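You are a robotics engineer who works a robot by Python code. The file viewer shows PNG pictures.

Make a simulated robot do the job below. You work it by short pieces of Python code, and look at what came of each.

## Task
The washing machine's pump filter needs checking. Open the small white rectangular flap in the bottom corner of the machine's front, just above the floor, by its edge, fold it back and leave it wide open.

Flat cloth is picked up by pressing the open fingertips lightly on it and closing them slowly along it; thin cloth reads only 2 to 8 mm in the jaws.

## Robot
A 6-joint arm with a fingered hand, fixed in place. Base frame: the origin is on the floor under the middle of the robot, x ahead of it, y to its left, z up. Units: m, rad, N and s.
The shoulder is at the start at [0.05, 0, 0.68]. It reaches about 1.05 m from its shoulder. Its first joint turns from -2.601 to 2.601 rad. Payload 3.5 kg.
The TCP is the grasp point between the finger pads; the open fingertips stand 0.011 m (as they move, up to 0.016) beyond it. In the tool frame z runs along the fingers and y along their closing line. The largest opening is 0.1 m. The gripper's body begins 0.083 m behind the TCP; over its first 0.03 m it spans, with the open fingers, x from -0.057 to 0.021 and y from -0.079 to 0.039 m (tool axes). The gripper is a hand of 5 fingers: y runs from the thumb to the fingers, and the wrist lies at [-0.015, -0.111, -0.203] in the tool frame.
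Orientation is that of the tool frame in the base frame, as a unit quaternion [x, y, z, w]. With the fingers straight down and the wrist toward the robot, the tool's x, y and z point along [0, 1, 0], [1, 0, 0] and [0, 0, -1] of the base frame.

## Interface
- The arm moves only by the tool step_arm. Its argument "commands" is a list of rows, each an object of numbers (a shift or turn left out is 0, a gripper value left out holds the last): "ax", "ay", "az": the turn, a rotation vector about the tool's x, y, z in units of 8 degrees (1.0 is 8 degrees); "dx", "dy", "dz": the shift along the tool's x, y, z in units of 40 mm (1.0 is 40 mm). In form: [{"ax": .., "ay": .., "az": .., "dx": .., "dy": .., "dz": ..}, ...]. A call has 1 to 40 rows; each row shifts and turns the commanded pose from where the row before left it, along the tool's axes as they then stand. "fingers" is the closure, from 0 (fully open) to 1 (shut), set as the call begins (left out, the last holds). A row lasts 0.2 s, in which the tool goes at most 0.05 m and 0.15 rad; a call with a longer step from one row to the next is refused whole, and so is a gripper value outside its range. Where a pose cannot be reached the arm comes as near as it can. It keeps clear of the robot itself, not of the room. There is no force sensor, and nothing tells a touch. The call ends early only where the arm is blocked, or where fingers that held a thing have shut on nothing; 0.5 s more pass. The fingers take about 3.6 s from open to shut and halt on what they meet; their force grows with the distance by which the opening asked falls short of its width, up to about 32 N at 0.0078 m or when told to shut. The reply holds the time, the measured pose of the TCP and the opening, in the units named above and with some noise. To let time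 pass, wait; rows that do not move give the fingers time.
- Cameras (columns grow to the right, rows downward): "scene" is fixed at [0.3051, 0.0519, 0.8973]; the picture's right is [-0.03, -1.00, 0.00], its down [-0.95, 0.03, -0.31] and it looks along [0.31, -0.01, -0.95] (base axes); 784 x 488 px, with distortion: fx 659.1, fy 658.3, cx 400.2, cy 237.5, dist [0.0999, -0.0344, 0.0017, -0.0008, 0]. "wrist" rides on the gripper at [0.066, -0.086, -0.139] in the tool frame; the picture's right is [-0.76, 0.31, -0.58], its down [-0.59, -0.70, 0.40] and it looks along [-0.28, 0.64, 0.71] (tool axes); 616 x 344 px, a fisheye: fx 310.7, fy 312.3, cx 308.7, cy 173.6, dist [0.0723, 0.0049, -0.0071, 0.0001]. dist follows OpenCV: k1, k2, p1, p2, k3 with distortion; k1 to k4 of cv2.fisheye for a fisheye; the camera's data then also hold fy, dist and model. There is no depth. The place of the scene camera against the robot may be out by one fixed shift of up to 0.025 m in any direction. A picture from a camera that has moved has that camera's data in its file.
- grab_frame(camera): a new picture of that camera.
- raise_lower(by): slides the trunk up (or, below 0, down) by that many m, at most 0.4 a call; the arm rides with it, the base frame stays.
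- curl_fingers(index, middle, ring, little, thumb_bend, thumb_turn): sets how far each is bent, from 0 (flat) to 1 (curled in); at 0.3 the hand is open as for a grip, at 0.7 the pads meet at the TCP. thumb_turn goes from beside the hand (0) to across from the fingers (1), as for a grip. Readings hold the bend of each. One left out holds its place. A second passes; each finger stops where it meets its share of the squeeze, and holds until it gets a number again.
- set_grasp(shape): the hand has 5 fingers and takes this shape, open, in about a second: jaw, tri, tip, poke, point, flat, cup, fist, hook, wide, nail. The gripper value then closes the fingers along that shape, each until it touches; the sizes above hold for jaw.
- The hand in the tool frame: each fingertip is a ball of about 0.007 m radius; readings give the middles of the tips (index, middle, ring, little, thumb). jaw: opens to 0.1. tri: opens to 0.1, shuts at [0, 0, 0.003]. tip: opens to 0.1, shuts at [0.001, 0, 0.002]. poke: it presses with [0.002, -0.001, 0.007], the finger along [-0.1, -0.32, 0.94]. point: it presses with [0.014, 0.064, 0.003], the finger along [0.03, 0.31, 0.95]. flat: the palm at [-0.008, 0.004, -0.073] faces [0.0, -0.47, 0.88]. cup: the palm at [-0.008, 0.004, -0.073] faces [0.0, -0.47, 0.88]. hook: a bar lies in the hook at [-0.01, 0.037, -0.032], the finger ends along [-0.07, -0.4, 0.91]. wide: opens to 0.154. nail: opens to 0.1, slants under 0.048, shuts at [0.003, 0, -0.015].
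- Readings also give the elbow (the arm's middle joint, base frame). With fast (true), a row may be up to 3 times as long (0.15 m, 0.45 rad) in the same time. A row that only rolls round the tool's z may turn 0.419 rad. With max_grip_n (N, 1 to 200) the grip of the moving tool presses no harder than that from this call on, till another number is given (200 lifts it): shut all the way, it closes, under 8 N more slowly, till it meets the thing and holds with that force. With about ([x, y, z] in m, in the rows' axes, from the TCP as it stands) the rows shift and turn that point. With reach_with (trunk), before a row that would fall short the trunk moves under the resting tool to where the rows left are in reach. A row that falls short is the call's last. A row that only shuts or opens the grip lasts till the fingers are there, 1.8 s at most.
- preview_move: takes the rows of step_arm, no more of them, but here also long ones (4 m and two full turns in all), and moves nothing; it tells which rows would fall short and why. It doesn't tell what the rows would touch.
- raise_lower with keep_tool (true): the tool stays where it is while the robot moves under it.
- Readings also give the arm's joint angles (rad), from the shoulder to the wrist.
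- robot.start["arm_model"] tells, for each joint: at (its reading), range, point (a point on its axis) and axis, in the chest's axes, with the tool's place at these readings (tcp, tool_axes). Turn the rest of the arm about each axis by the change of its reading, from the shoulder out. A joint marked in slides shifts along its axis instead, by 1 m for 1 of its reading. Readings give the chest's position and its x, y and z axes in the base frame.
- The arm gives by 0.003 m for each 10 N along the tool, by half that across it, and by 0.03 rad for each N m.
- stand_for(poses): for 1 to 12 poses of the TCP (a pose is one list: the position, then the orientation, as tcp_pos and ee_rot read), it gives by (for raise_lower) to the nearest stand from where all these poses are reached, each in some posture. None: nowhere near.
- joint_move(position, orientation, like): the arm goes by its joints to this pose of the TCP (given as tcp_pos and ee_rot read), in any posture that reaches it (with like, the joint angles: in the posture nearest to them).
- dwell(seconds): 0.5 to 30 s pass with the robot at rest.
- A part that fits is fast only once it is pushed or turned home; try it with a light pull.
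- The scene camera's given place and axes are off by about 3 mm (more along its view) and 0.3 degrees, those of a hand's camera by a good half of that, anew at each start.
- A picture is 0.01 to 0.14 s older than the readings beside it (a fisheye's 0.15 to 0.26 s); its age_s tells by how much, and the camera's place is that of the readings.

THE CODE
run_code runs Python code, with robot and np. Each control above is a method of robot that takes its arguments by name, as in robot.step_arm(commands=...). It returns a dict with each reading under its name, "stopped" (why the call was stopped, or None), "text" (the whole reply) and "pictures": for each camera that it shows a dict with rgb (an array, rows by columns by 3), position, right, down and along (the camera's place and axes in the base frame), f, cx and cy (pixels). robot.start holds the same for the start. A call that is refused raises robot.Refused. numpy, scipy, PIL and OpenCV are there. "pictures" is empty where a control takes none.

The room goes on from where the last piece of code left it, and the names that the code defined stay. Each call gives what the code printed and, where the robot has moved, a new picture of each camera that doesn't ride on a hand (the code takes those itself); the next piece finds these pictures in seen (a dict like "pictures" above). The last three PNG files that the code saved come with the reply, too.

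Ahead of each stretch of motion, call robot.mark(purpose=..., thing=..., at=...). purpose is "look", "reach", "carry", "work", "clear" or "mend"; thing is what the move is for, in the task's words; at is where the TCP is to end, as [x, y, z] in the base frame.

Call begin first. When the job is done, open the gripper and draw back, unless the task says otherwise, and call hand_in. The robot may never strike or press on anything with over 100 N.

Request:
begin()

```text
The code runs in /workdir/runs/start0.
time: 0.0
tcp_pos: [0.514, 0.3461, 0.3462]
ee_rot: [0.707, 0.707, -0.001, 0.001]
opening: 0.0998
shape: jaw
bend: [0.3, 0.3, 0.3, 0.3, 0.3, 0.98]
fingertips: [[0.0065, 0.0552, -0.0004], [-0.0109, 0.0563, 0.004], [-0.0279, 0.0572, -0.0004], [-0.0429, 0.0537, -0.0207], [0.0, -0.0578, 0.0031]]
joint angles: [-0.752, 1.311, 0.0, 0.019, -0.559, -0.888, 1.018]
elbow: [0.3314, 0.267, 0.5755]
trunk travel left (down, up): [-0.175, 0.535]
chest position: [0.0003, 0.0008, 0.6789]
chest axes: [[1.0, -0.0004, -0.0003], [0.0004, 1.0, -0.0015], [0.0003, 0.0015, 1.0]]
at 0 s; pictures: scene
```

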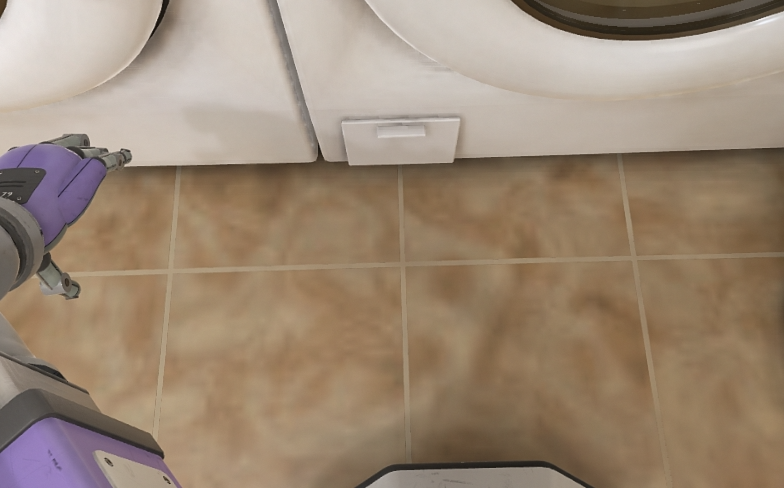

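```python
from PIL import Image
import cv2
s=robot.start
print(s.keys()); print(s['text']); print(s['arm_model'])
p=s['pictures']['scene']; print({k:v for k,v in p.items() if k!='rgb'})
im=Image.fromarray(p['rgb']); im.crop((300,80,500,200)).resize((1400,840),Image.BICUBIC).save('a.png')
w=robot.grab_frame(camera='wrist'); print(w['text'])
pw=w['pictures']['wrist']; print({k:v for k,v in pw.items() if k!='rgb'})
Image.fromarray(pw['rgb']).resize((1232,688),Image.BICUBIC).save('w.png')
```

```text
dict_keys(['stopped', 'text', 'time', 'tcp_pos', 'ee_rot', 'opening', 'shape', 'bend', 'fingertips', 'joint angles', 'elbow', 'trunk travel left (down, up)', 'chest position', 'chest axes', 'pictures', 'arm_model'])
time: 0.0
tcp_pos: [0.514, 0.3461, 0.3462]
ee_rot: [0.707, 0.707, -0.001, 0.001]
opening: 0.0998
shape: jaw
bend: [0.3, 0.3, 0.3, 0.3, 0.3, 0.98]
fingertips: [[0.0065, 0.0552, -0.0004], [-0.0109, 0.0563, 0.004], [-0.0279, 0.0572, -0.0004], [-0.0429, 0.0537, -0.0207], [0.0, -0.0578, 0.0031]]
joint angles: [-0.752, 1.311, 0.0, 0.019, -0.559, -0.888, 1.018]
elbow: [0.3314, 0.267, 0.5755]
trunk travel left (down, up): [-0.175, 0.535]
chest position: [0.0003, 0.0008, 0.6789]
chest axes: [[1.0, -0.0004, -0.0003], [0.0004, 1.0, -0.0015], [0.0003, 0.0015, 1.0]]
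{'at': [-0.75276, 1.31022, 0.0, 0.0199, -0.55833, -0.88907, 1.01788], 'range': [[-2.56563, 2.56563], [0.66323, 2.40855], [0.0, 0.0], [0.0, 0.33161], [-2.86234, 2.86234], [-2.00713, 2.00713], [-3.00197, 3.00197]], 'point': [[0.0498, -0.0008, -0.1297], [0.0498, -0.001, 0.0003], [0.3037, 0.237, -0.092], [0.3319, 0.2634, -0.1022], [0.3319, 0.2634, -0.1022], [0.4024, 0.3295, -0.1279], [0.4415, 0.3296, -0.1798]], 'axis': [[0.0003, 0.0015, -1.0], [0.6837, -0.7298, -0.0009], [0.0, 0.0, 0.0], [0.7052, 0.661, -0.2564], [0.7052, 0.661, -0.2564], [0.6793, -0.5264, 0.5113], [0.602, 0.0013, -0.7985]], 'slides': [False, False, False, True, False, False, False], 'tcp': [0.5136, 0.3448, -0.3308], 'tool_axes': [[0.0003, 1.0, 0.0019], [1.0, -0.0003, 0.0002], [0.0002, 0.0019, -1.0]]}
{'position': array([0.3051, 0.0519, 0.8973]), 'right': array([-0.028 , -0.9996,  0.    ]), 'down': array([-0.9518,  0.0267, -0.3057]), 'along': array([ 0.3056, -0.0086, -0.9521]), 'f': 659.1, 'cx': 400.2, 'cy': 237.5, 'fy': 658.3, 'dist': array([ 0.0999, -0.0344,  0.0017, -0.0008,  0.    ]), 'model': 'radial', 'age_s': 0.106}
taken
{'position': array([0.4291, 0.4113, 0.4864]), 'right': array([ 0.3061, -0.7579,  0.576 ]), 'down': array([-0.7032, -0.5879, -0.3998]), 'along': array([ 0.6417, -0.2827, -0.7129]), 'f': 310.7, 'cx': 308.7, 'cy': 173.6, 'fy': 312.3, 'dist': array([ 0.0723,  0.0049, -0.0071,  0.0001]), 'model': 'fisheye', 'age_s': 0.242}
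at 0 s; pictures: a.png, w.png
```

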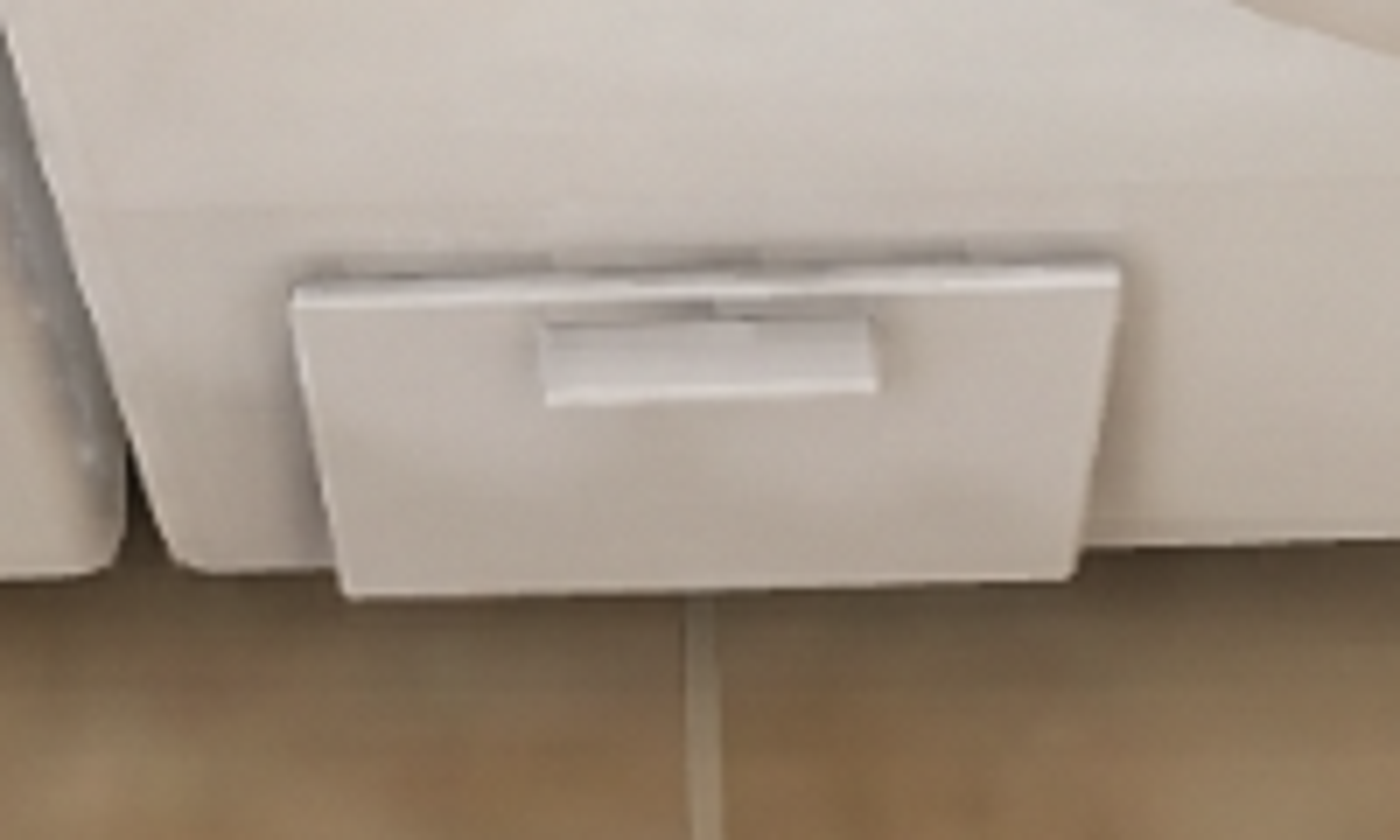

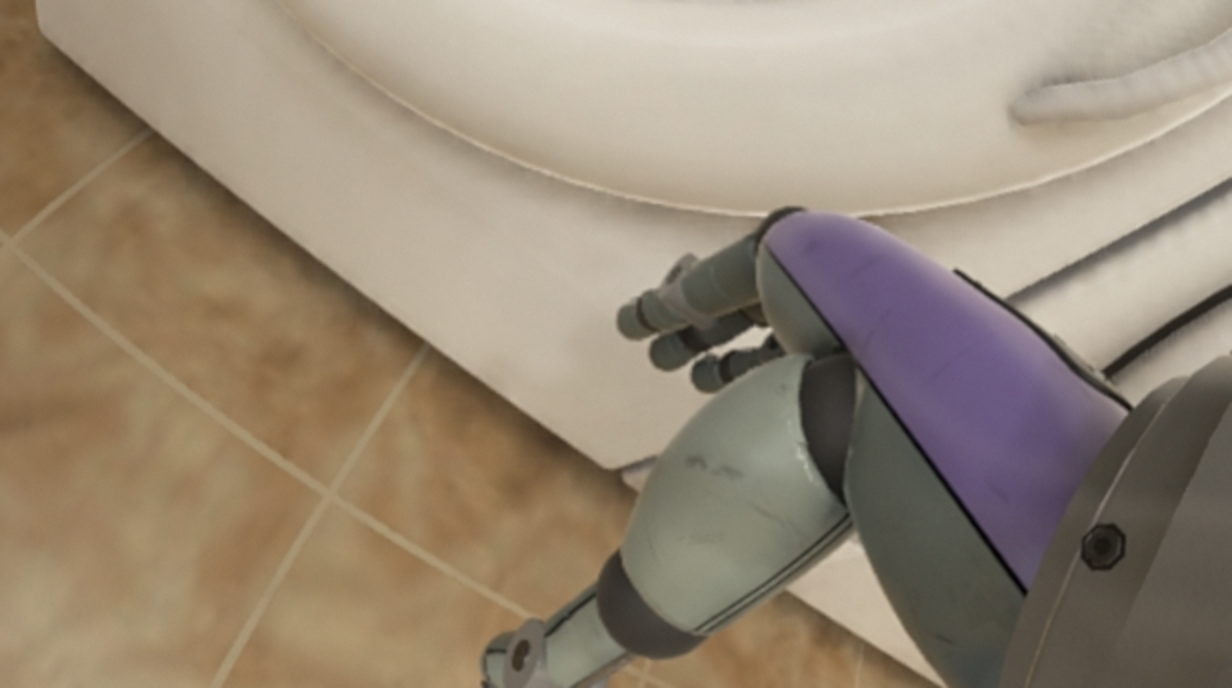

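```python
from scipy.spatial.transform import Rotation as Rot
def KD(p): return np.array([[p['f'],0,p['cx']],[0,p['fy'],p['cy']],[0,0,1.]]),np.array(p['dist'],float)
def Rc(p): return np.array([p['right'],p['down'],p['along']]).T
def ray(p,uv):
    K,D=KD(p); a=np.array(uv,float).reshape(1,1,2)
    n=(cv2.fisheye.undistortPoints(a,K,D) if p['model']=='fisheye' else cv2.undistortPoints(a,K,D)).ravel()
    d=Rc(p)@np.array([n[0],n[1],1]); return np.array(p['position']),d/np.linalg.norm(d)
def hit(p,uv,ax,val):
    o,d=ray(p,uv); return o+d*(val-o[ax])/d[ax]
def proj(p,P):
    K,D=KD(p); Q=((np.array(P,float).reshape(-1,3)-p['position'])@Rc(p)).reshape(-1,1,3)
    f=cv2.fisheye.projectPoints if p['model']=='fisheye' else cv2.projectPoints
    return f(Q,np.zeros(3),np.zeros(3),K,D)[0].reshape(-1,2)
def tri(*a):
    A=np.zeros((3,3));b=np.zeros(3);rs=[ray(p,uv) for p,uv in a]
    for o,d in rs:
        M=np.eye(3)-np.outer(d,d);A+=M;b+=M@o
    X=np.linalg.solve(A,b);return X,[np.linalg.norm(np.cross(X-o,d)) for o,d in rs]
np.set_printoptions(precision=4,suppress=True)
p0=p;pw0=pw
c=lambda x,y:(300+(x+.5)/7-.5,80+(y+.5)/7-.5)
print('tile',hit(p,(171,271),2,0),hit(pw,(165,247),2,0))
print('tile',hit(p,(404,264),2,0),hit(p,(634,257),2,0),hit(pw,(3,121),2,0))
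print('dryer corner',tri((p,c(110,572)),(pw,(305,235))))
for n,uv in dict(bl=c(345,600),br=c(1075,578),ml=c(190,573),mr=c(1390,540),dr=c(50,578)).items():
    print(n,[hit(p,uv,2,z) for z in (0,0.02,0.04)])
for uv in [(25,20),(212,171),(300,233),(470,343)]:
    print(uv,[hit(pw,uv,2,z) for z in (0,0.02,0.04)])
for X in (0.68,0.69,0.70):
  for n,uv in dict(bl=c(345,600),br=c(1075,578),tl=c(293,308),tr=c(1118,285),tlb=c(295,288),hl=c(541,328),hr=c(868,318)).items():
    print(X,n,hit(p,uv,0,X))
```

```text
tile [0.5533 0.3636 0.    ] [0.5668 0.3873 0.    ]
tile [0.5537 0.0395 0.    ] [ 0.5554 -0.2829  0.    ] [0.5654 0.7157 0.    ]
dryer corner (array([ 0.7279,  0.1696, -0.0081]), [np.float64(0.008335435531605363), np.float64(0.008335435531605548)])
bl [array([0.7076, 0.1166, 0.    ]), array([0.6986, 0.1151, 0.02  ]), array([0.6897, 0.1137, 0.04  ])]
br [array([ 0.7084, -0.038 ,  0.    ]), array([ 0.6994, -0.036 ,  0.02  ]), array([ 0.6904, -0.034 ,  0.04  ])]
ml [array([0.7147, 0.1493, 0.    ]), array([0.7055, 0.1471, 0.02  ]), array([0.6964, 0.1449, 0.04  ])]
mr [array([ 0.7151, -0.1051,  0.    ]), array([ 0.706 , -0.1016,  0.02  ]), array([ 0.6968, -0.0981,  0.04  ])]
dr [array([0.7143, 0.1788, 0.    ]), array([0.7051, 0.1759, 0.02  ]), array([0.696 , 0.1731, 0.04  ])]
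(25, 20) [array([ 0.7327,  0.8671, -0.    ]), array([0.7202, 0.8484, 0.02  ]), array([0.7077, 0.8296, 0.04  ])]
(212, 171) [array([0.7285, 0.3919, 0.    ]), array([0.7162, 0.3927, 0.02  ]), array([0.7039, 0.3935, 0.04  ])]
(300, 233) [array([0.7296, 0.1855, 0.    ]), array([0.7173, 0.1948, 0.02  ]), array([0.7049, 0.2041, 0.04  ])]
(470, 343) [array([ 0.7291, -0.4729,  0.    ]), array([ 0.7167, -0.4365,  0.02  ]), array([ 0.7044, -0.4002,  0.04  ])]
0.68 bl [0.68   0.1121 0.0615]
0.68 br [ 0.68   -0.0316  0.0631]
0.68 tl [0.68   0.1119 0.1835]
0.68 tr [ 0.68   -0.0297  0.1843]
0.68 tlb [0.68   0.111  0.1906]
0.68 hl [0.68   0.0697 0.174 ]
0.68 hr [0.68   0.0129 0.1747]
0.69 bl [0.69   0.1137 0.0392]
0.69 br [ 0.69   -0.0339  0.0409]
0.69 tl [0.69   0.1135 0.1644]
0.69 tr [ 0.69   -0.0318  0.1653]
0.69 tlb [0.69   0.1125 0.1718]
0.69 hl [0.69   0.0702 0.1548]
0.69 hr [0.69   0.0119 0.1554]
0.7 bl [0.7    0.1154 0.0169]
0.7 br [ 0.7    -0.0361  0.0186]
0.7 tl [0.7    0.1151 0.1454]
0.7 tr [ 0.7    -0.034   0.1463]
0.7 tlb [0.7    0.1141 0.1529]
0.7 hl [0.7    0.0707 0.1355]
0.7 hr [0.7    0.0108 0.1362]
at 0 s; pictures: none, as the robot has not moved
```

```python
def Rt(t):
    t=np.radians(t); return np.array([[0,1,0],[np.cos(t),0,np.sin(t)],[np.sin(t),0,-np.cos(t)]]).T
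def pose(r): return np.array(r['tcp_pos']),Rot.from_quat(r['ee_rot']).as_matrix()
def rows_for(P0,R0,poses):
    rows=[]
    for P,R in poses:
        d=R0.T@(P-P0)/0.04; a=Rot.from_matrix(R0.T@R).as_rotvec()/np.radians(8)
        rows.append(dict(dx=float(d[0]),dy=float(d[1]),dz=float(d[2]),ax=float(a[0]),ay=float(a[1]),az=float(a[2])))
        P0,R0=P,R
    return rows
def line(P0,R0,P1,R1,n):
    rv=Rot.from_matrix(R0.T@R1).as_rotvec(); out=[]
    for i in range(1,n+1):
        u=i/n; u=u*u*(3-2*u)
        out.append((P0+(np.array(P1)-P0)*u,R0@Rot.from_rotvec(rv*u).as_matrix()))
    return out
def wpic(name='w.png',k=2):
    q=robot.grab_frame(camera='wrist')['pictures']['wrist']
    Image.fromarray(q['rgb']).resize((616*k,344*k),Image.BICUBIC).save(name); return q
P0,R0=pose(robot.start)
P1=np.array([0.575,0.07,0.19]);R1=Rt(30)
rows=rows_for(P0,R0,line(P0,R0,P1,R1,13))
print(robot.preview_move(commands=rows)['text'])
q=lambda t:list(Rot.from_matrix(Rt(t)).as_quat())
print(robot.stand_for(poses=[list(P1)+q(30),[0.66,0.07,0.135]+q(33),[0.58,0.07,0.11]+q(20),[0.54,0.07,0.03]+q(5)])['text'])
```

```text
would fall short: row 3, 4, 5, 6, 7, 8, 9, 10, 11, 12 (row 3: joint 3 at its end (1 is at the shoulder); short by 0.005 m and 0.0 rad; no clear posture reaches the last pose from here; it does with the tool turned by [0.0, 0.524, 0.0] rad about the base axes; with reach_with the robot looks for a place from which the rows are in reach)
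fingertips at the last pose, as now bent (base frame): [[0.622, 0.076, 0.218], [0.626, 0.059, 0.216], [0.624, 0.042, 0.219], [0.61, 0.027, 0.235], [0.526, 0.07, 0.159]]
by: None
at 0 s; pictures: scene
```

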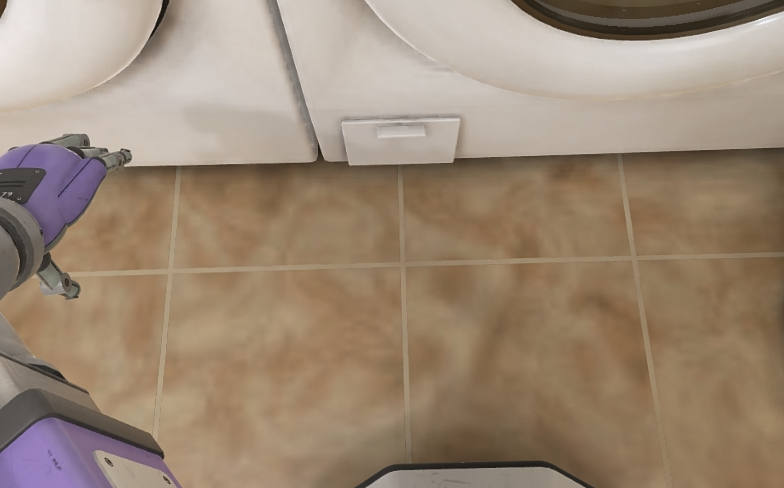

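```python
from scipy.optimize import least_squares
am=robot.start['arm_model']
def fk(qq,h=0.6789):
    P=np.array(am['tcp']);R=np.array(am['tool_axes']).T
    pts=[np.array(x) for x in am['point']]
    for i in range(6,-1,-1):
        d=qq[i]-am['at'][i];ax=np.array(am['axis'][i]);pt=np.array(am['point'][i])
        if am['slides'][i]:
            P=P+ax*d
            for j in range(i,7):pts[j]=pts[j]+ax*d
        else:
            M=Rot.from_rotvec(ax*d).as_matrix();P=pt+M@(P-pt);R=M@R
            for j in range(i+1,7):pts[j]=pt+M@(pts[j]-pt)
    o=np.array([0,0,h]);return P+o,R,[x+o for x in pts]
def ik(P,R,h=0.6789,q0=None):
    q0=np.array(am['at'] if q0 is None else q0)
    def f(x):
        a,b,_=fk(x,h);return np.r_[a-P,0.3*Rot.from_matrix(b@R.T).as_rotvec(),x[2]]
    x=least_squares(f,q0).x;return x,fk(x,h)[2][5]
for h in (0.679,0.6,0.52):
  for P,t in [(P1,30),(P1,20),([0.59,0.07,0.18],25),([0.66,0.07,0.135],33),([0.66,0.07,0.135],25),([0.58,0.07,0.11],20),([0.58,0.07,0.11],10),([0.54,0.07,0.04],5),([0.54,0.07,0.04],-5)]:
    print(h,P,t,*ik(np.array(P),Rt(t),h))
for P,t in [(P1,30),(P1,20),(P1,10),([0.59,0.07,0.18],25),([0.6,0.07,0.18],20),([0.66,0.07,0.135],33),([0.66,0.07,0.135],25),([0.58,0.07,0.11],20),([0.58,0.07,0.11],10),([0.54,0.07,0.04],5),([0.54,0.07,0.04],-5),([0.54,0.07,0.05],-15)]:
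    print(P,t,robot.stand_for(poses=[list(P)+q(t)])['text'])
```

```text
0.679 [0.575 0.07  0.19 ] 30 [-0.1678  0.7322 -0.      0.0165  0.3574  0.4571 -0.2585] [0.3772 0.055  0.3102]
0.679 [0.575 0.07  0.19 ] 20 [-0.1572  0.8124  0.      0.0097 -2.492  -0.2202  2.5887] [0.4011 0.0551 0.3427]
0.679 [0.59, 0.07, 0.18] 25 [-0.156   0.7788 -0.      0.0294 -2.6985 -0.3276  2.7918] [0.4035 0.0551 0.3169]
0.679 [0.66, 0.07, 0.135] 33 [-0.1354  0.756   0.      0.1176  0.2804  0.4786 -0.205 ] [0.4562 0.055  0.2446]
0.679 [0.66, 0.07, 0.135] 25 [-0.13    0.8088 -0.      0.1103  0.411   0.2926 -0.3352] [0.4735 0.055  0.2719]
0.679 [0.58, 0.07, 0.11] 20 [-0.1542  0.713   0.      0.071   0.4475  0.3045 -0.346 ] [0.4061 0.055  0.2627]
0.679 [0.58, 0.07, 0.11] 10 [-0.1432  0.7859  0.      0.0702 -1.837  -0.1095  1.9355] [0.4353 0.0551 0.2906]
0.679 [0.54, 0.07, 0.04] 5 [-0.1522  0.6859  0.      0.0976 -1.949  -0.1106  2.0638] [0.4116 0.0551 0.2325]
0.679 [0.54, 0.07, 0.04] -5 [-0.1386  0.7531  0.      0.1061 -0.3609 -0.2127  0.4705] [0.4469 0.055  0.2519]
0.6 [0.575 0.07  0.19 ] 30 [-0.1686  0.8522 -0.     -0.039  -2.6684 -0.3473  2.758 ] [0.3773 0.0551 0.3102]
0.6 [0.575 0.07  0.19 ] 20 [-0.1574  0.9435 -0.     -0.0408 -1.8977 -0.1402  1.9858] [0.4011 0.0551 0.3427]
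0.6 [0.59, 0.07, 0.18] 25 [-0.1563  0.9007 -0.     -0.0234 -2.4684 -0.2236  2.5533] [0.4035 0.0551 0.317 ]
0.6 [0.66, 0.07, 0.135] 33 [-0.1356  0.856   0.      0.0629  0.3483  0.3834 -0.2794] [0.4562 0.055  0.2446]
0.6 [0.66, 0.07, 0.135] 25 [-0.1307  0.9151  0.      0.0589 -2.519  -0.1999  2.5889] [0.4735 0.0551 0.272 ]
0.6 [0.58, 0.07, 0.11] 20 [-0.155   0.8178  0.      0.014  -2.4844 -0.2149  2.5793] [0.4061 0.0551 0.2627]
0.6 [0.58, 0.07, 0.11] 10 [-0.1433  0.8985  0.      0.0176 -0.9032 -0.1348  0.9959] [0.4353 0.0551 0.2906]
0.6 [0.54, 0.07, 0.04] 5 [-0.1523  0.7825  0.      0.0389 -1.0763 -0.1169  1.1862] [0.4116 0.0551 0.2325]
0.6 [0.54, 0.07, 0.04] -5 [-0.1389  0.855  -0.      0.0512 -0.2472 -0.3101  0.3532] [0.4469 0.055  0.2519]
0.52 [0.575 0.07  0.19 ] 30 [-0.169   1.0061 -0.     -0.087  -2.3553 -0.2214  2.433 ] [0.3773 0.0551 0.3102]
0.52 [0.575 0.07  0.19 ] 20 [-0.1575  1.1072  0.     -0.0824 -0.8466 -0.1778  0.9239] [0.4011 0.0551 0.3427]
0.52 [0.59, 0.07, 0.18] 25 [-0.1566  1.0538  0.     -0.0683 -1.7329 -0.1407  1.8072] [0.4035 0.0551 0.317 ]
0.52 [0.66, 0.07, 0.135] 33 [-0.1363  0.9786  0.      0.0142 -2.643  -0.2716  2.704 ] [0.4562 0.0551 0.2447]
0.52 [0.66, 0.07, 0.135] 25 [-0.1309  1.0438  0.      0.0142 -1.8568 -0.1212  1.9193] [0.4735 0.0551 0.272 ]
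0.52 [0.58, 0.07, 0.11] 20 [-0.1552  0.95    0.     -0.0368 -1.858  -0.1365  1.9444] [0.4061 0.0551 0.2627]
0.52 [0.58, 0.07, 0.11] 10 [-0.1435  1.0374  0.     -0.0278 -0.4485 -0.2461  0.5339] [0.4353 0.055  0.2906]
0.52 [0.54, 0.07, 0.04] 5 [-0.1525  0.904   0.     -0.0144 -0.5305 -0.2047  0.6342] [0.4116 0.055  0.2325]
0.52 [0.54, 0.07, 0.04] -5 [-0.1391  0.9804  0.      0.0025 -0.1793 -0.4329  0.2807] [0.4469 0.055  0.2519]
[0.575 0.07  0.19 ] 30 by: None
[0.575 0.07  0.19 ] 20 by: None
[0.575 0.07  0.19 ] 10 by: None
[0.59, 0.07, 0.18] 25 by: None
[0.6, 0.07, 0.18] 20 by: None
[0.66, 0.07, 0.135] 33 by: None
[0.66, 0.07, 0.135] 25 by: -0.1
[0.58, 0.07, 0.11] 20 by: None
[0.58, 0.07, 0.11] 10 by: -0.1
[0.54, 0.07, 0.04] 5 by: None
[0.54, 0.07, 0.04] -5 by: None
[0.54, 0.07, 0.05] -15 by: -0.1
at 0 s; pictures: scene
```

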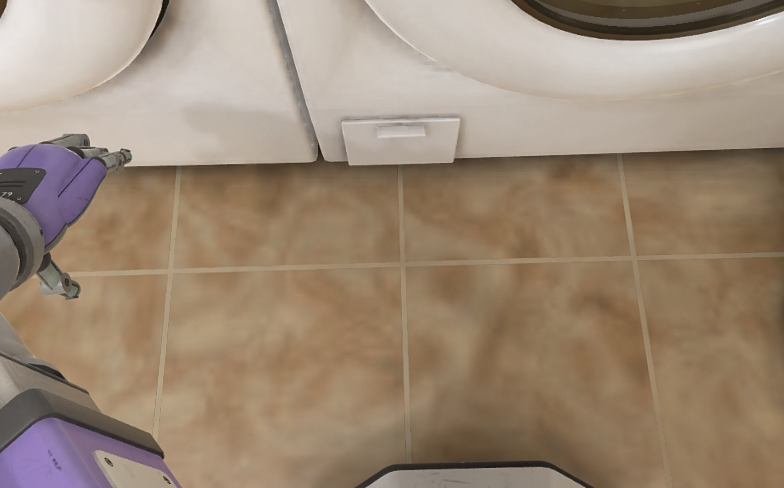

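```python
def pv(seq,r=None):
    P0,R0=pose(r or robot.start)
    return robot.preview_move(commands=rows_for(P0,R0,[(np.array(P),R if hasattr(R,'shape') and R.shape==(3,3) else Rt(R)) for P,R in seq]))['text'].split('\n')[0]
for P,t in [([0.6,0.07,0.18],20),([0.6,0.07,0.18],10),([0.6,0.07,0.18],0),([0.66,0.07,0.135],25),([0.66,0.07,0.135],20),([0.66,0.07,0.135],15),([0.66,0.07,0.135],10),([0.58,0.07,0.11],10),([0.58,0.07,0.11],0),([0.58,0.07,0.11],-10),([0.54,0.07,0.05],-15),([0.54,0.07,0.05],-30),([0.8,0.07,0.1],30)]:
    print(P,t,ik(np.array(P),Rt(t))[0][[1,3]],pv([([0.62,0.2,0.26],0),(P,t)]))
```

```text
[0.6, 0.07, 0.18] 20 [0.8314 0.0345] would fall short: row 2 (row 2: the arm would meet the robot's body; short by 0.052 m and 0.122 rad; no clear posture reaches the last pose from here; it does with the tool turned by [0.0, 0.262, 0.0] rad about the base axes; with reach_with the robot looks for a place from which the rows are in reach)
[0.6, 0.07, 0.18] 10 [0.9089 0.0387] would fall short: row 2 (row 2: the arm would meet the robot's body; short by 0.008 m and 0.017 rad; the last pose is in reach with the trunk moved by -0.05 m; with reach_with the robot looks for a place from which the rows are in reach)
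[0.6, 0.07, 0.18] 0 [0.9804 0.0525] every row is in reach
[0.66, 0.07, 0.135] 25 [0.8089 0.1103] would fall short: row 2 (row 2: the arm would meet the robot's body; short by 0.076 m and 0.175 rad; the last pose is in reach with the trunk moved by -0.1 m; with reach_with the robot looks for a place from which the rows are in reach)
[0.66, 0.07, 0.135] 20 [0.8429 0.1088] would fall short: row 2 (row 2: the arm would meet the robot's body; short by 0.059 m and 0.105 rad; the last pose is in reach with the trunk moved by -0.1 m; with reach_with the robot looks for a place from which the rows are in reach)
[0.66, 0.07, 0.135] 15 [0.8771 0.1098] would fall short: row 2 (row 2: the arm would meet the robot's body; short by 0.038 m and 0.052 rad; the last pose is in reach with the trunk moved by -0.05 m; with reach_with the robot looks for a place from which the rows are in reach)
[0.66, 0.07, 0.135] 10 [0.9106 0.1133] would fall short: row 2 (row 2: the arm would meet the robot's body; short by 0.004 m and 0.0 rad; the last pose is in reach with the trunk moved by -0.05 m; with reach_with the robot looks for a place from which the rows are in reach)
[0.58, 0.07, 0.11] 10 [0.786  0.0702] would fall short: row 2 (row 2: the arm would meet the robot's body; short by 0.091 m and 0.087 rad; the last pose is in reach with the trunk moved by -0.1 m; with reach_with the robot looks for a place from which the rows are in reach)
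[0.58, 0.07, 0.11] 0 [0.8564 0.0793] would fall short: row 2 (row 2: the arm would meet the robot's body; short by 0.057 m and 0.0 rad; the last pose is in reach with the trunk moved by -0.05 m; with reach_with the robot looks for a place from which the rows are in reach)
[0.58, 0.07, 0.11] -10 [0.9192 0.0975] every row is in reach
[0.54, 0.07, 0.05] -15 [0.8258 0.1167] would fall short: row 2 (row 2: the arm would meet the robot's body; short by 0.097 m and 0.105 rad; the last pose is in reach with the trunk moved by -0.1 m; with reach_with the robot looks for a place from which the rows are in reach)
[0.54, 0.07, 0.05] -30 [0.8968 0.1578] would fall short: row 2 (row 2: the arm would meet the robot's body; short by 0.022 m and 0.052 rad; the last pose is in reach with the trunk moved by -0.05 m; with reach_with the robot looks for a place from which the rows are in reach)
[0.8, 0.07, 0.1] 30 [0.8795 0.2404] would fall short: row 2 (row 2: the arm would meet the robot's body; short by 0.054 m and 0.105 rad; the last pose is in reach with the trunk moved by -0.05 m; with reach_with the robot looks for a place from which the rows are in reach)
at 0 s; pictures: scene
```

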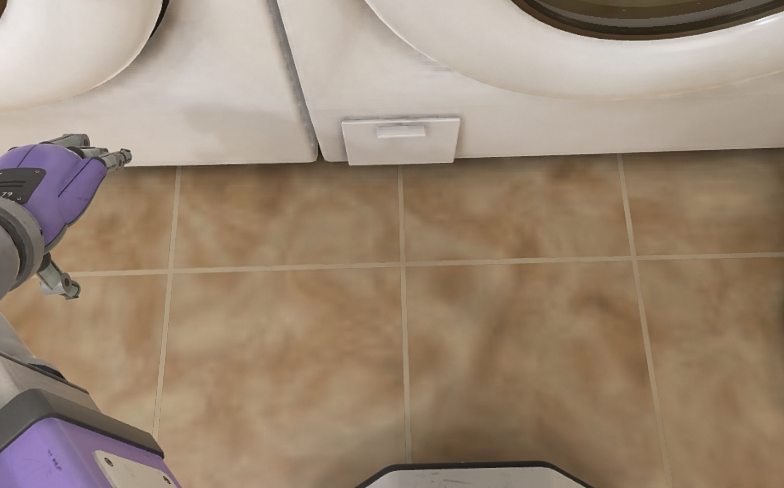

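```python
def RR(t,ph=13,yaw=0): return Rot.from_euler('z',yaw,degrees=True).as_matrix()@Rt(t)@Rot.from_euler('y',-ph,degrees=True).as_matrix()
print(RR(15))
TIP=np.array([-0.0022,0.0558,0.0018])
tcp_for=lambda tip,R:np.array(tip)-R@TIP
print((RR(15)@np.array(robot.start['fingertips']).T).T)
for h in (0.579,):
  qq=None
  for tip,t in [([0.655,0.08,0.2],5),([0.665,0.08,0.2],10),([0.705,0.065,0.165],15),([0.67,0.065,0.155],8),([0.63,0.065,0.125],0),([0.605,0.065,0.08],-6),([0.6,0.065,0.035],-12),([0.6,0.065,0.02],-14),([0.6,0.15,0.2],-14)]:
    qq,wv=ik(tcp_for(tip,RR(t)),RR(t),h,qq);print(h,tip,t,qq,wv)
  qq=None
  for P,R in line(P0-[0,0,.1],R0,tcp_for([0.665,0.08,0.2],RR(8)),RR(8),13):
    qq,wv=ik(P,R,h,qq);print(P+R@TIP,qq)
# dryer door rim
for uv in [(140,55),(100,85),(40,105)]: print([hit(p0,uv,0,x) for x in (0.62,0.65,0.68,0.70)])
for uv in [(250,78),(380,107),(470,103),(580,70)]: print([hit(pw0,uv,0,x) for x in (0.62,0.65,0.68,0.70)])
```

```text
[[ 0.0582  0.9659  0.2522]
 [ 0.9744  0.     -0.225 ]
 [-0.2173  0.2588 -0.9412]]
[[ 0.0536  0.0064  0.0133]
 [ 0.0548 -0.0115  0.0132]
 [ 0.0535 -0.0271  0.0212]
 [ 0.0442 -0.0371  0.0427]
 [-0.055  -0.0007 -0.0179]]
0.579 [0.655, 0.08, 0.2] 5 [-0.2651  1.1553 -0.     -0.0031 -0.6933 -0.5783  0.6758] [0.471  0.1136 0.387 ]
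0.579 [0.665, 0.08, 0.2] 10 [-0.2685  1.1187 -0.     -0.0009 -0.8701 -0.5012  0.8589] [0.4654 0.1136 0.3703]
0.579 [0.705, 0.065, 0.165] 15 [-0.2212  1.0454 -0.      0.043  -1.1579 -0.3896  1.1315] [0.4914 0.0986 0.3173]
0.579 [0.67, 0.065, 0.155] 8 [-0.2286  1.0566 -0.      0.023  -0.874  -0.453   0.8511] [0.4765 0.0986 0.3322]
0.579 [0.63, 0.065, 0.125] 0 [-0.2357  1.0351  0.      0.014  -0.679  -0.528   0.6659] [0.463  0.0986 0.3274]
0.579 [0.605, 0.065, 0.08] -6 [-0.2373  0.9836  0.      0.0269 -0.5926 -0.5616  0.5902] [0.4601 0.0986 0.2987]
0.579 [0.6, 0.065, 0.035] -12 [-0.2272  0.9543  0.      0.0594 -0.4938 -0.6125  0.4888] [0.4788 0.0986 0.2677]
0.579 [0.6, 0.065, 0.02] -14 [-0.223   0.9465  0.      0.0722 -0.4632 -0.6322  0.456 ] [0.487  0.0986 0.2567]
0.579 [0.6, 0.15, 0.2] -14 [-0.3992  1.2781  0.      0.0154 -0.3911 -0.9988  0.4662] [0.487  0.1836 0.4367]
[0.5714 0.3394 0.2437] [-0.7484  1.3045 -0.      0.0209 -0.566  -0.8866  1.0164]
[0.5759 0.327  0.2416] [-0.7284  1.2962  0.      0.0173 -0.5749 -0.8732  1.0039]
[0.5827 0.3081 0.2384] [-0.6971  1.2834 -0.      0.0124 -0.5887 -0.8519  0.9848]
[0.5914 0.2842 0.2344] [-0.6562  1.267  -0.      0.007  -0.6067 -0.8233  0.9607]
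[0.6013 0.2566 0.2297] [-0.6075  1.2481  0.      0.0019 -0.6282 -0.7885  0.9331]
[0.6121 0.2269 0.2248] [-0.5531  1.2278 -0.     -0.0022 -0.6522 -0.7489  0.9037]
[0.623  0.1965 0.2196] [-0.4957  1.2074 -0.     -0.0047 -0.6779 -0.7063  0.8742]
[0.6337 0.1669 0.2147] [-0.4382  1.188   0.     -0.0055 -0.704  -0.6631  0.8462]
[0.6436 0.1394 0.21  ] [-0.3839  1.1708  0.     -0.0049 -0.7291 -0.622   0.8211]
[0.6522 0.1156 0.206 ] [-0.3363  1.1566 -0.     -0.0031 -0.7518 -0.5857  0.8004]
[0.659  0.0968 0.2028] [-0.2985  1.1459 -0.     -0.001  -0.7704 -0.5568  0.7848]
[0.6634 0.0844 0.2007] [-0.2737  1.1392  0.      0.0007 -0.7829 -0.5377  0.775 ]
[0.665 0.08  0.2  ] [-0.2648  1.1369  0.      0.0014 -0.7874 -0.5309  0.7716]
[array([0.62  , 0.2548, 0.4218]), array([0.65  , 0.2741, 0.3765]), array([0.68  , 0.2934, 0.3312]), array([0.7   , 0.3063, 0.301 ])]
[array([0.62  , 0.3056, 0.3768]), array([0.65  , 0.3298, 0.3272]), array([0.68  , 0.354 , 0.2776]), array([0.7   , 0.3701, 0.2446])]
[array([0.62  , 0.3729, 0.3434]), array([0.65  , 0.4034, 0.2907]), array([0.68  , 0.434 , 0.2379]), array([0.7   , 0.4544, 0.2027])]
[array([0.62  , 0.4236, 0.3206]), array([0.65  , 0.4255, 0.2945]), array([0.68  , 0.4274, 0.2685]), array([0.7   , 0.4287, 0.2511])]
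[array([0.62  , 0.3381, 0.3787]), array([0.65  , 0.3266, 0.3617]), array([0.68  , 0.3151, 0.3448]), array([0.7   , 0.3075, 0.3335])]
[array([0.62  , 0.3018, 0.4309]), array([0.65  , 0.2846, 0.4221]), array([0.68  , 0.2674, 0.4134]), array([0.7   , 0.2559, 0.4076])]
[array([0.62  , 0.2798, 0.5037]), array([0.65  , 0.2591, 0.5064]), array([0.68  , 0.2385, 0.5092]), array([0.7   , 0.2247, 0.511 ])]
at 0 s; pictures: none, as the robot has not moved
```

```python
R1=RR(5);P1=tcp_for([0.65,0.085,0.185],R1)
robot.mark(purpose='reach',thing='edge of the small white flap',at=[float(x) for x in P1])
r=robot.raise_lower(by=-0.09);print(r['text'])
pw1=wpic('w1.png')
Pa,Ra=pose(r)
rows=rows_for(Pa,Ra,line(Pa,Ra,P1,R1,11))
t=robot.preview_move(commands=rows)['text'];print(t)
if t.startswith('every'):
    r=robot.step_arm(commands=rows);print(r['text'],P1,Rot.from_matrix(R1).as_quat())
    pw2=wpic('w2.png')
```

```text
time: 1.7
tcp_pos: [0.5134, 0.3466, 0.2573]
ee_rot: [0.707, 0.707, -0.001, 0.001]
opening: 0.0998
shape: jaw
bend: [0.3, 0.3, 0.3, 0.3, 0.3, 0.98]
fingertips: [[0.0065, 0.0552, -0.0004], [-0.0109, 0.0563, 0.004], [-0.0279, 0.0572, -0.0004], [-0.0429, 0.0537, -0.0207], [0.0, -0.0578, 0.0031]]
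joint angles: [-0.754, 1.307, 0.0, 0.021, -0.56, -0.888, 1.021]
elbow: [0.3315, 0.2679, 0.4901]
trunk travel left (down, up): [-0.085, 0.625]
chest position: [0.0002, 0.0008, 0.5917]
chest axes: [[1.0, 0.0, -0.0003], [0.0, 1.0, -0.0015], [0.0003, 0.0015, 1.0]]
would fall short: row 5, 6 (row 5: joint 3 at its end (1 is at the shoulder); short by 0.025 m and 0.017 rad; another posture of the arm reaches the last pose; with reach_with the robot looks for a place from which the rows are in reach)
fingertips at the last pose, as now bent (base frame): [[0.649, 0.093, 0.185], [0.651, 0.075, 0.185], [0.651, 0.059, 0.192], [0.645, 0.049, 0.216], [0.537, 0.086, 0.173]]
at 2 s; pictures: scene, w1.png
```

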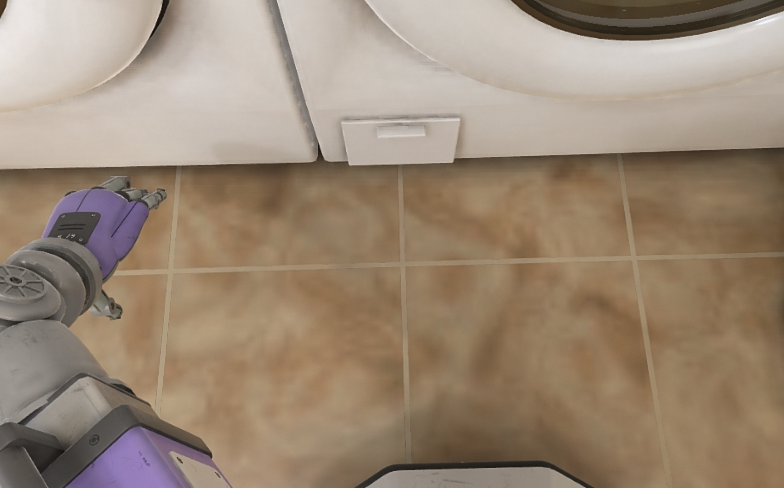

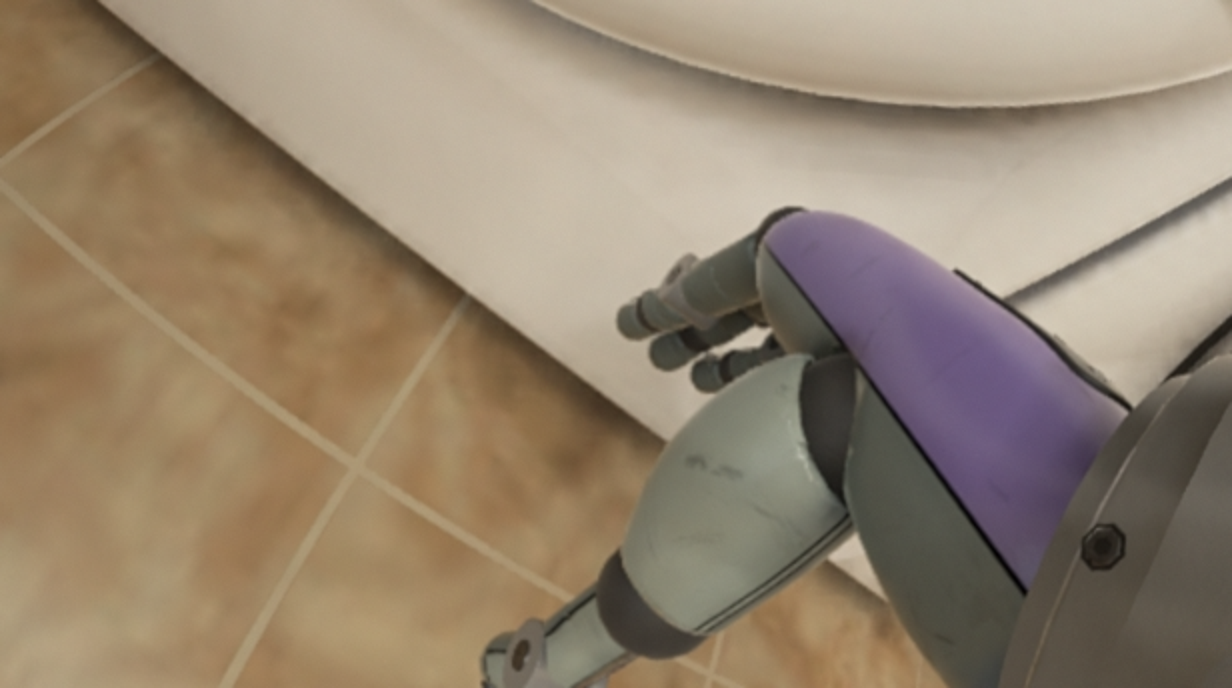

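```python
R1=RR(3);P1=tcp_for([0.657,0.085,0.18],R1)
n=11
ps=line(Pa,Ra,P1,R1,n)
ps=[(P+np.array([0.014,0,-0.008])*4*u*(1-u),R) for (P,R),u in zip(ps,[(lambda u:u*u*(3-2*u))(i/n) for i in range(1,n+1)])]
for P,R in ps: print(P+R@TIP,ik(P,R,0.5917)[0])
rows=rows_for(Pa,Ra,ps)
t=robot.preview_move(commands=rows)['text'];print(t)
if t.startswith('every'):
    robot.mark(purpose='reach',thing='edge of the small white flap',at=[float(x) for x in P1])
    r=robot.step_arm(commands=rows);print(r['text'],P1,Rot.from_matrix(R1).as_quat())
    pw2=wpic('w2.png')
```

```text
[0.5725 0.3383 0.253 ] [-0.7453  1.2987 -0.      0.0221 -0.5668 -0.8816  1.0159]
[0.5813 0.3218 0.2464] [-0.713   1.2836 -0.      0.0211 -0.5724 -0.8602  0.9918]
[0.5936 0.297  0.2369] [-0.6652  1.2618  0.      0.0201 -0.5816 -0.8286  0.9564]
[0.6074 0.2664 0.2261] [-0.6068  1.2362 -0.      0.0192 -0.5942 -0.7903  0.9139]
[0.6209 0.2322 0.215 ] [-0.5426  1.2095 -0.      0.0186 -0.6096 -0.7484  0.868 ]
[0.6328 0.197  0.2048] [-0.4768  1.1838 -0.      0.0183 -0.6271 -0.7059  0.8222]
[0.6424 0.1629 0.196 ] [-0.4139  1.1608 -0.      0.018  -0.6453 -0.6654  0.7794]
[0.6493 0.1323 0.189 ] [-0.3577  1.1416  0.      0.0177 -0.6627 -0.6293  0.7421]
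[0.6538 0.1076 0.184 ] [-0.3123  1.1271 -0.      0.0173 -0.6773 -0.6002  0.7125]
[0.6562 0.091  0.181 ] [-0.2818  1.1178 -0.      0.017  -0.6873 -0.5807  0.693 ]
[0.657 0.085 0.18 ] [-0.2707  1.1145  0.      0.0168 -0.691  -0.5736  0.686 ]
every row is in reach
fingertips at the last pose, as now bent (base frame): [[0.656, 0.093, 0.179], [0.658, 0.075, 0.179], [0.658, 0.059, 0.187], [0.653, 0.049, 0.211], [0.544, 0.086, 0.172]]
time: 4.5
tcp_pos: [0.6019, 0.0863, 0.1772]
ee_rot: [0.704, 0.701, -0.058, 0.096]
opening: 0.0998
shape: jaw
bend: [0.3, 0.3, 0.3, 0.3, 0.3, 0.98]
fingertips: [[0.0065, 0.0552, -0.0004], [-0.0109, 0.0563, 0.004], [-0.0279, 0.0572, -0.0004], [-0.0429, 0.0537, -0.0207], [0.0, -0.0578, 0.0031]]
joint angles: [-0.264, 1.112, 0.0, 0.016, -0.681, -0.562, 0.677]
elbow: [0.3937, 0.0913, 0.4166]
joints allow a turn about the tool's z of: [2.618, -0.175]
trunk travel left (down, up): [-0.085, 0.625]
chest position: [0.0003, 0.0004, 0.5917]
chest axes: [[1.0, 0.0, -0.0005], [0.0, 1.0, -0.0009], [0.0005, 0.0009, 1.0]] [0.6012 0.0875 0.1783] [ 0.7044  0.7002 -0.0616  0.0984]
at 4 s; pictures: scene, w2.png
```

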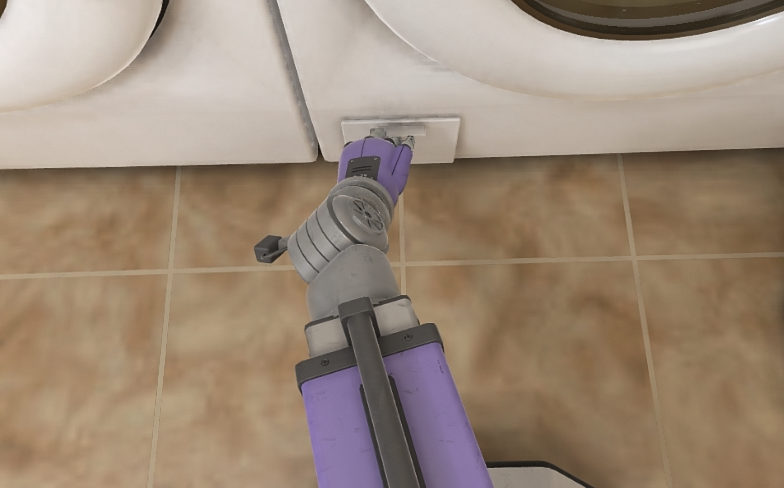

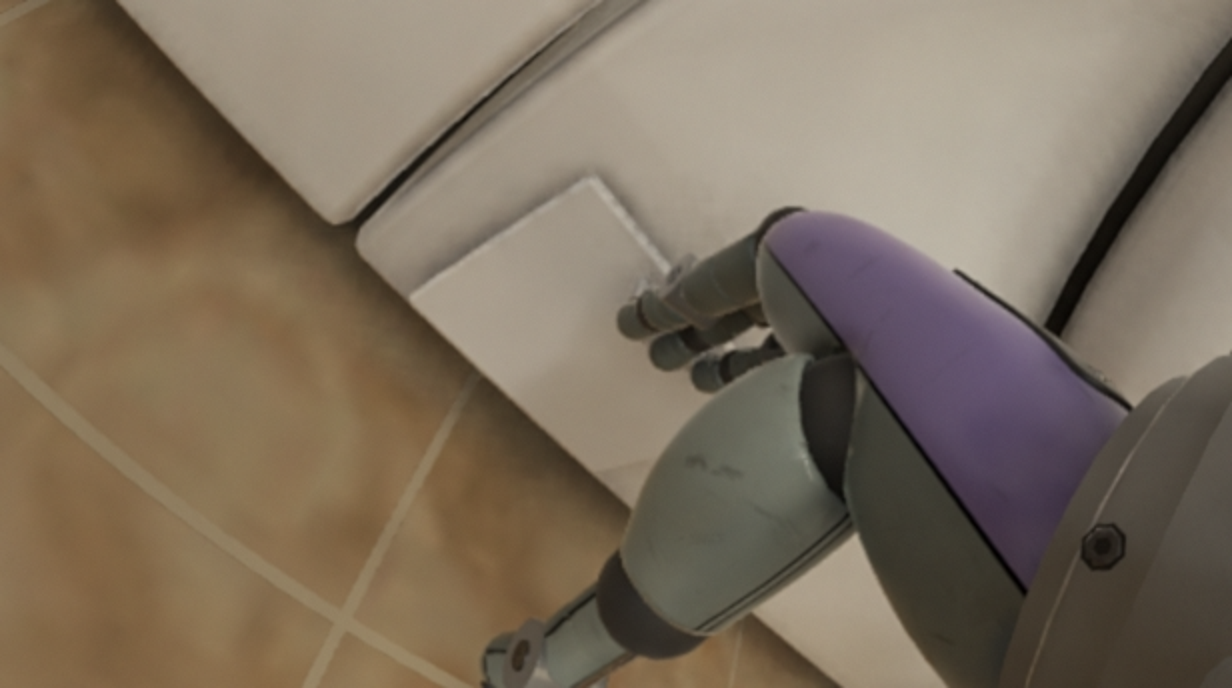

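```python
from PIL import ImageDraw
def avg(cam,n=6):
    L=[robot.grab_frame(camera=cam)['pictures'][cam] for i in range(n)]
    o=dict(L[-1]);o['rgb']=np.mean([l['rgb'].astype(float) for l in L[1:]],0)
    for k in('position','right','down','along'):o[k]=np.mean([l[k] for l in L[1:]],0)
    return o
def zoom(p,box,k,name,pts=None,lo=None,hi=None,grid=10):
    a=np.array(p['rgb'],float)[box[1]:box[3],box[0]:box[2]]
    if lo is not None:a=(a-lo)/(hi-lo)*255
    a=cv2.resize(a,None,fx=k,fy=k,interpolation=cv2.INTER_CUBIC)
    im=Image.fromarray(np.clip(a,0,255).astype('uint8'));d=ImageDraw.Draw(im)
    T=lambda u,v:((u-box[0]+.5)*k,(v-box[1]+.5)*k)
    for u in range(-(-box[0]//grid)*grid,box[2],grid):x=T(u,0)[0];d.line([x,0,x,8],fill='blue');d.text((x+2,8),str(u),fill='blue')
    for v in range(-(-box[1]//grid)*grid,box[3],grid):y=T(0,v)[1];d.line([0,y,8,y],fill='blue');d.text((10,y-5),str(v),fill='blue')
    if pts is not None:
        for u,v in proj(p,pts):x,y=T(u,v);d.ellipse([x-3,y-3,x+3,y+3],outline='red')
    im.save(name)
def tips(r):
    P,R=pose(r);return P+np.array(r['fingertips'])@R.T
pw2=avg('wrist',8);ps2=avg('scene',8);r2=r
zoom(pw2,(190,70,390,250),6,'a.png',tips(r),40,200)
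zoom(ps2,(330,105,470,185),10,'b.png',tips(r))
zoom(pw2,(270,70,370,170),10,'c.png',tips(r),70,190)
```

```text
at 4 s; pictures: a.png, b.png, c.png
```

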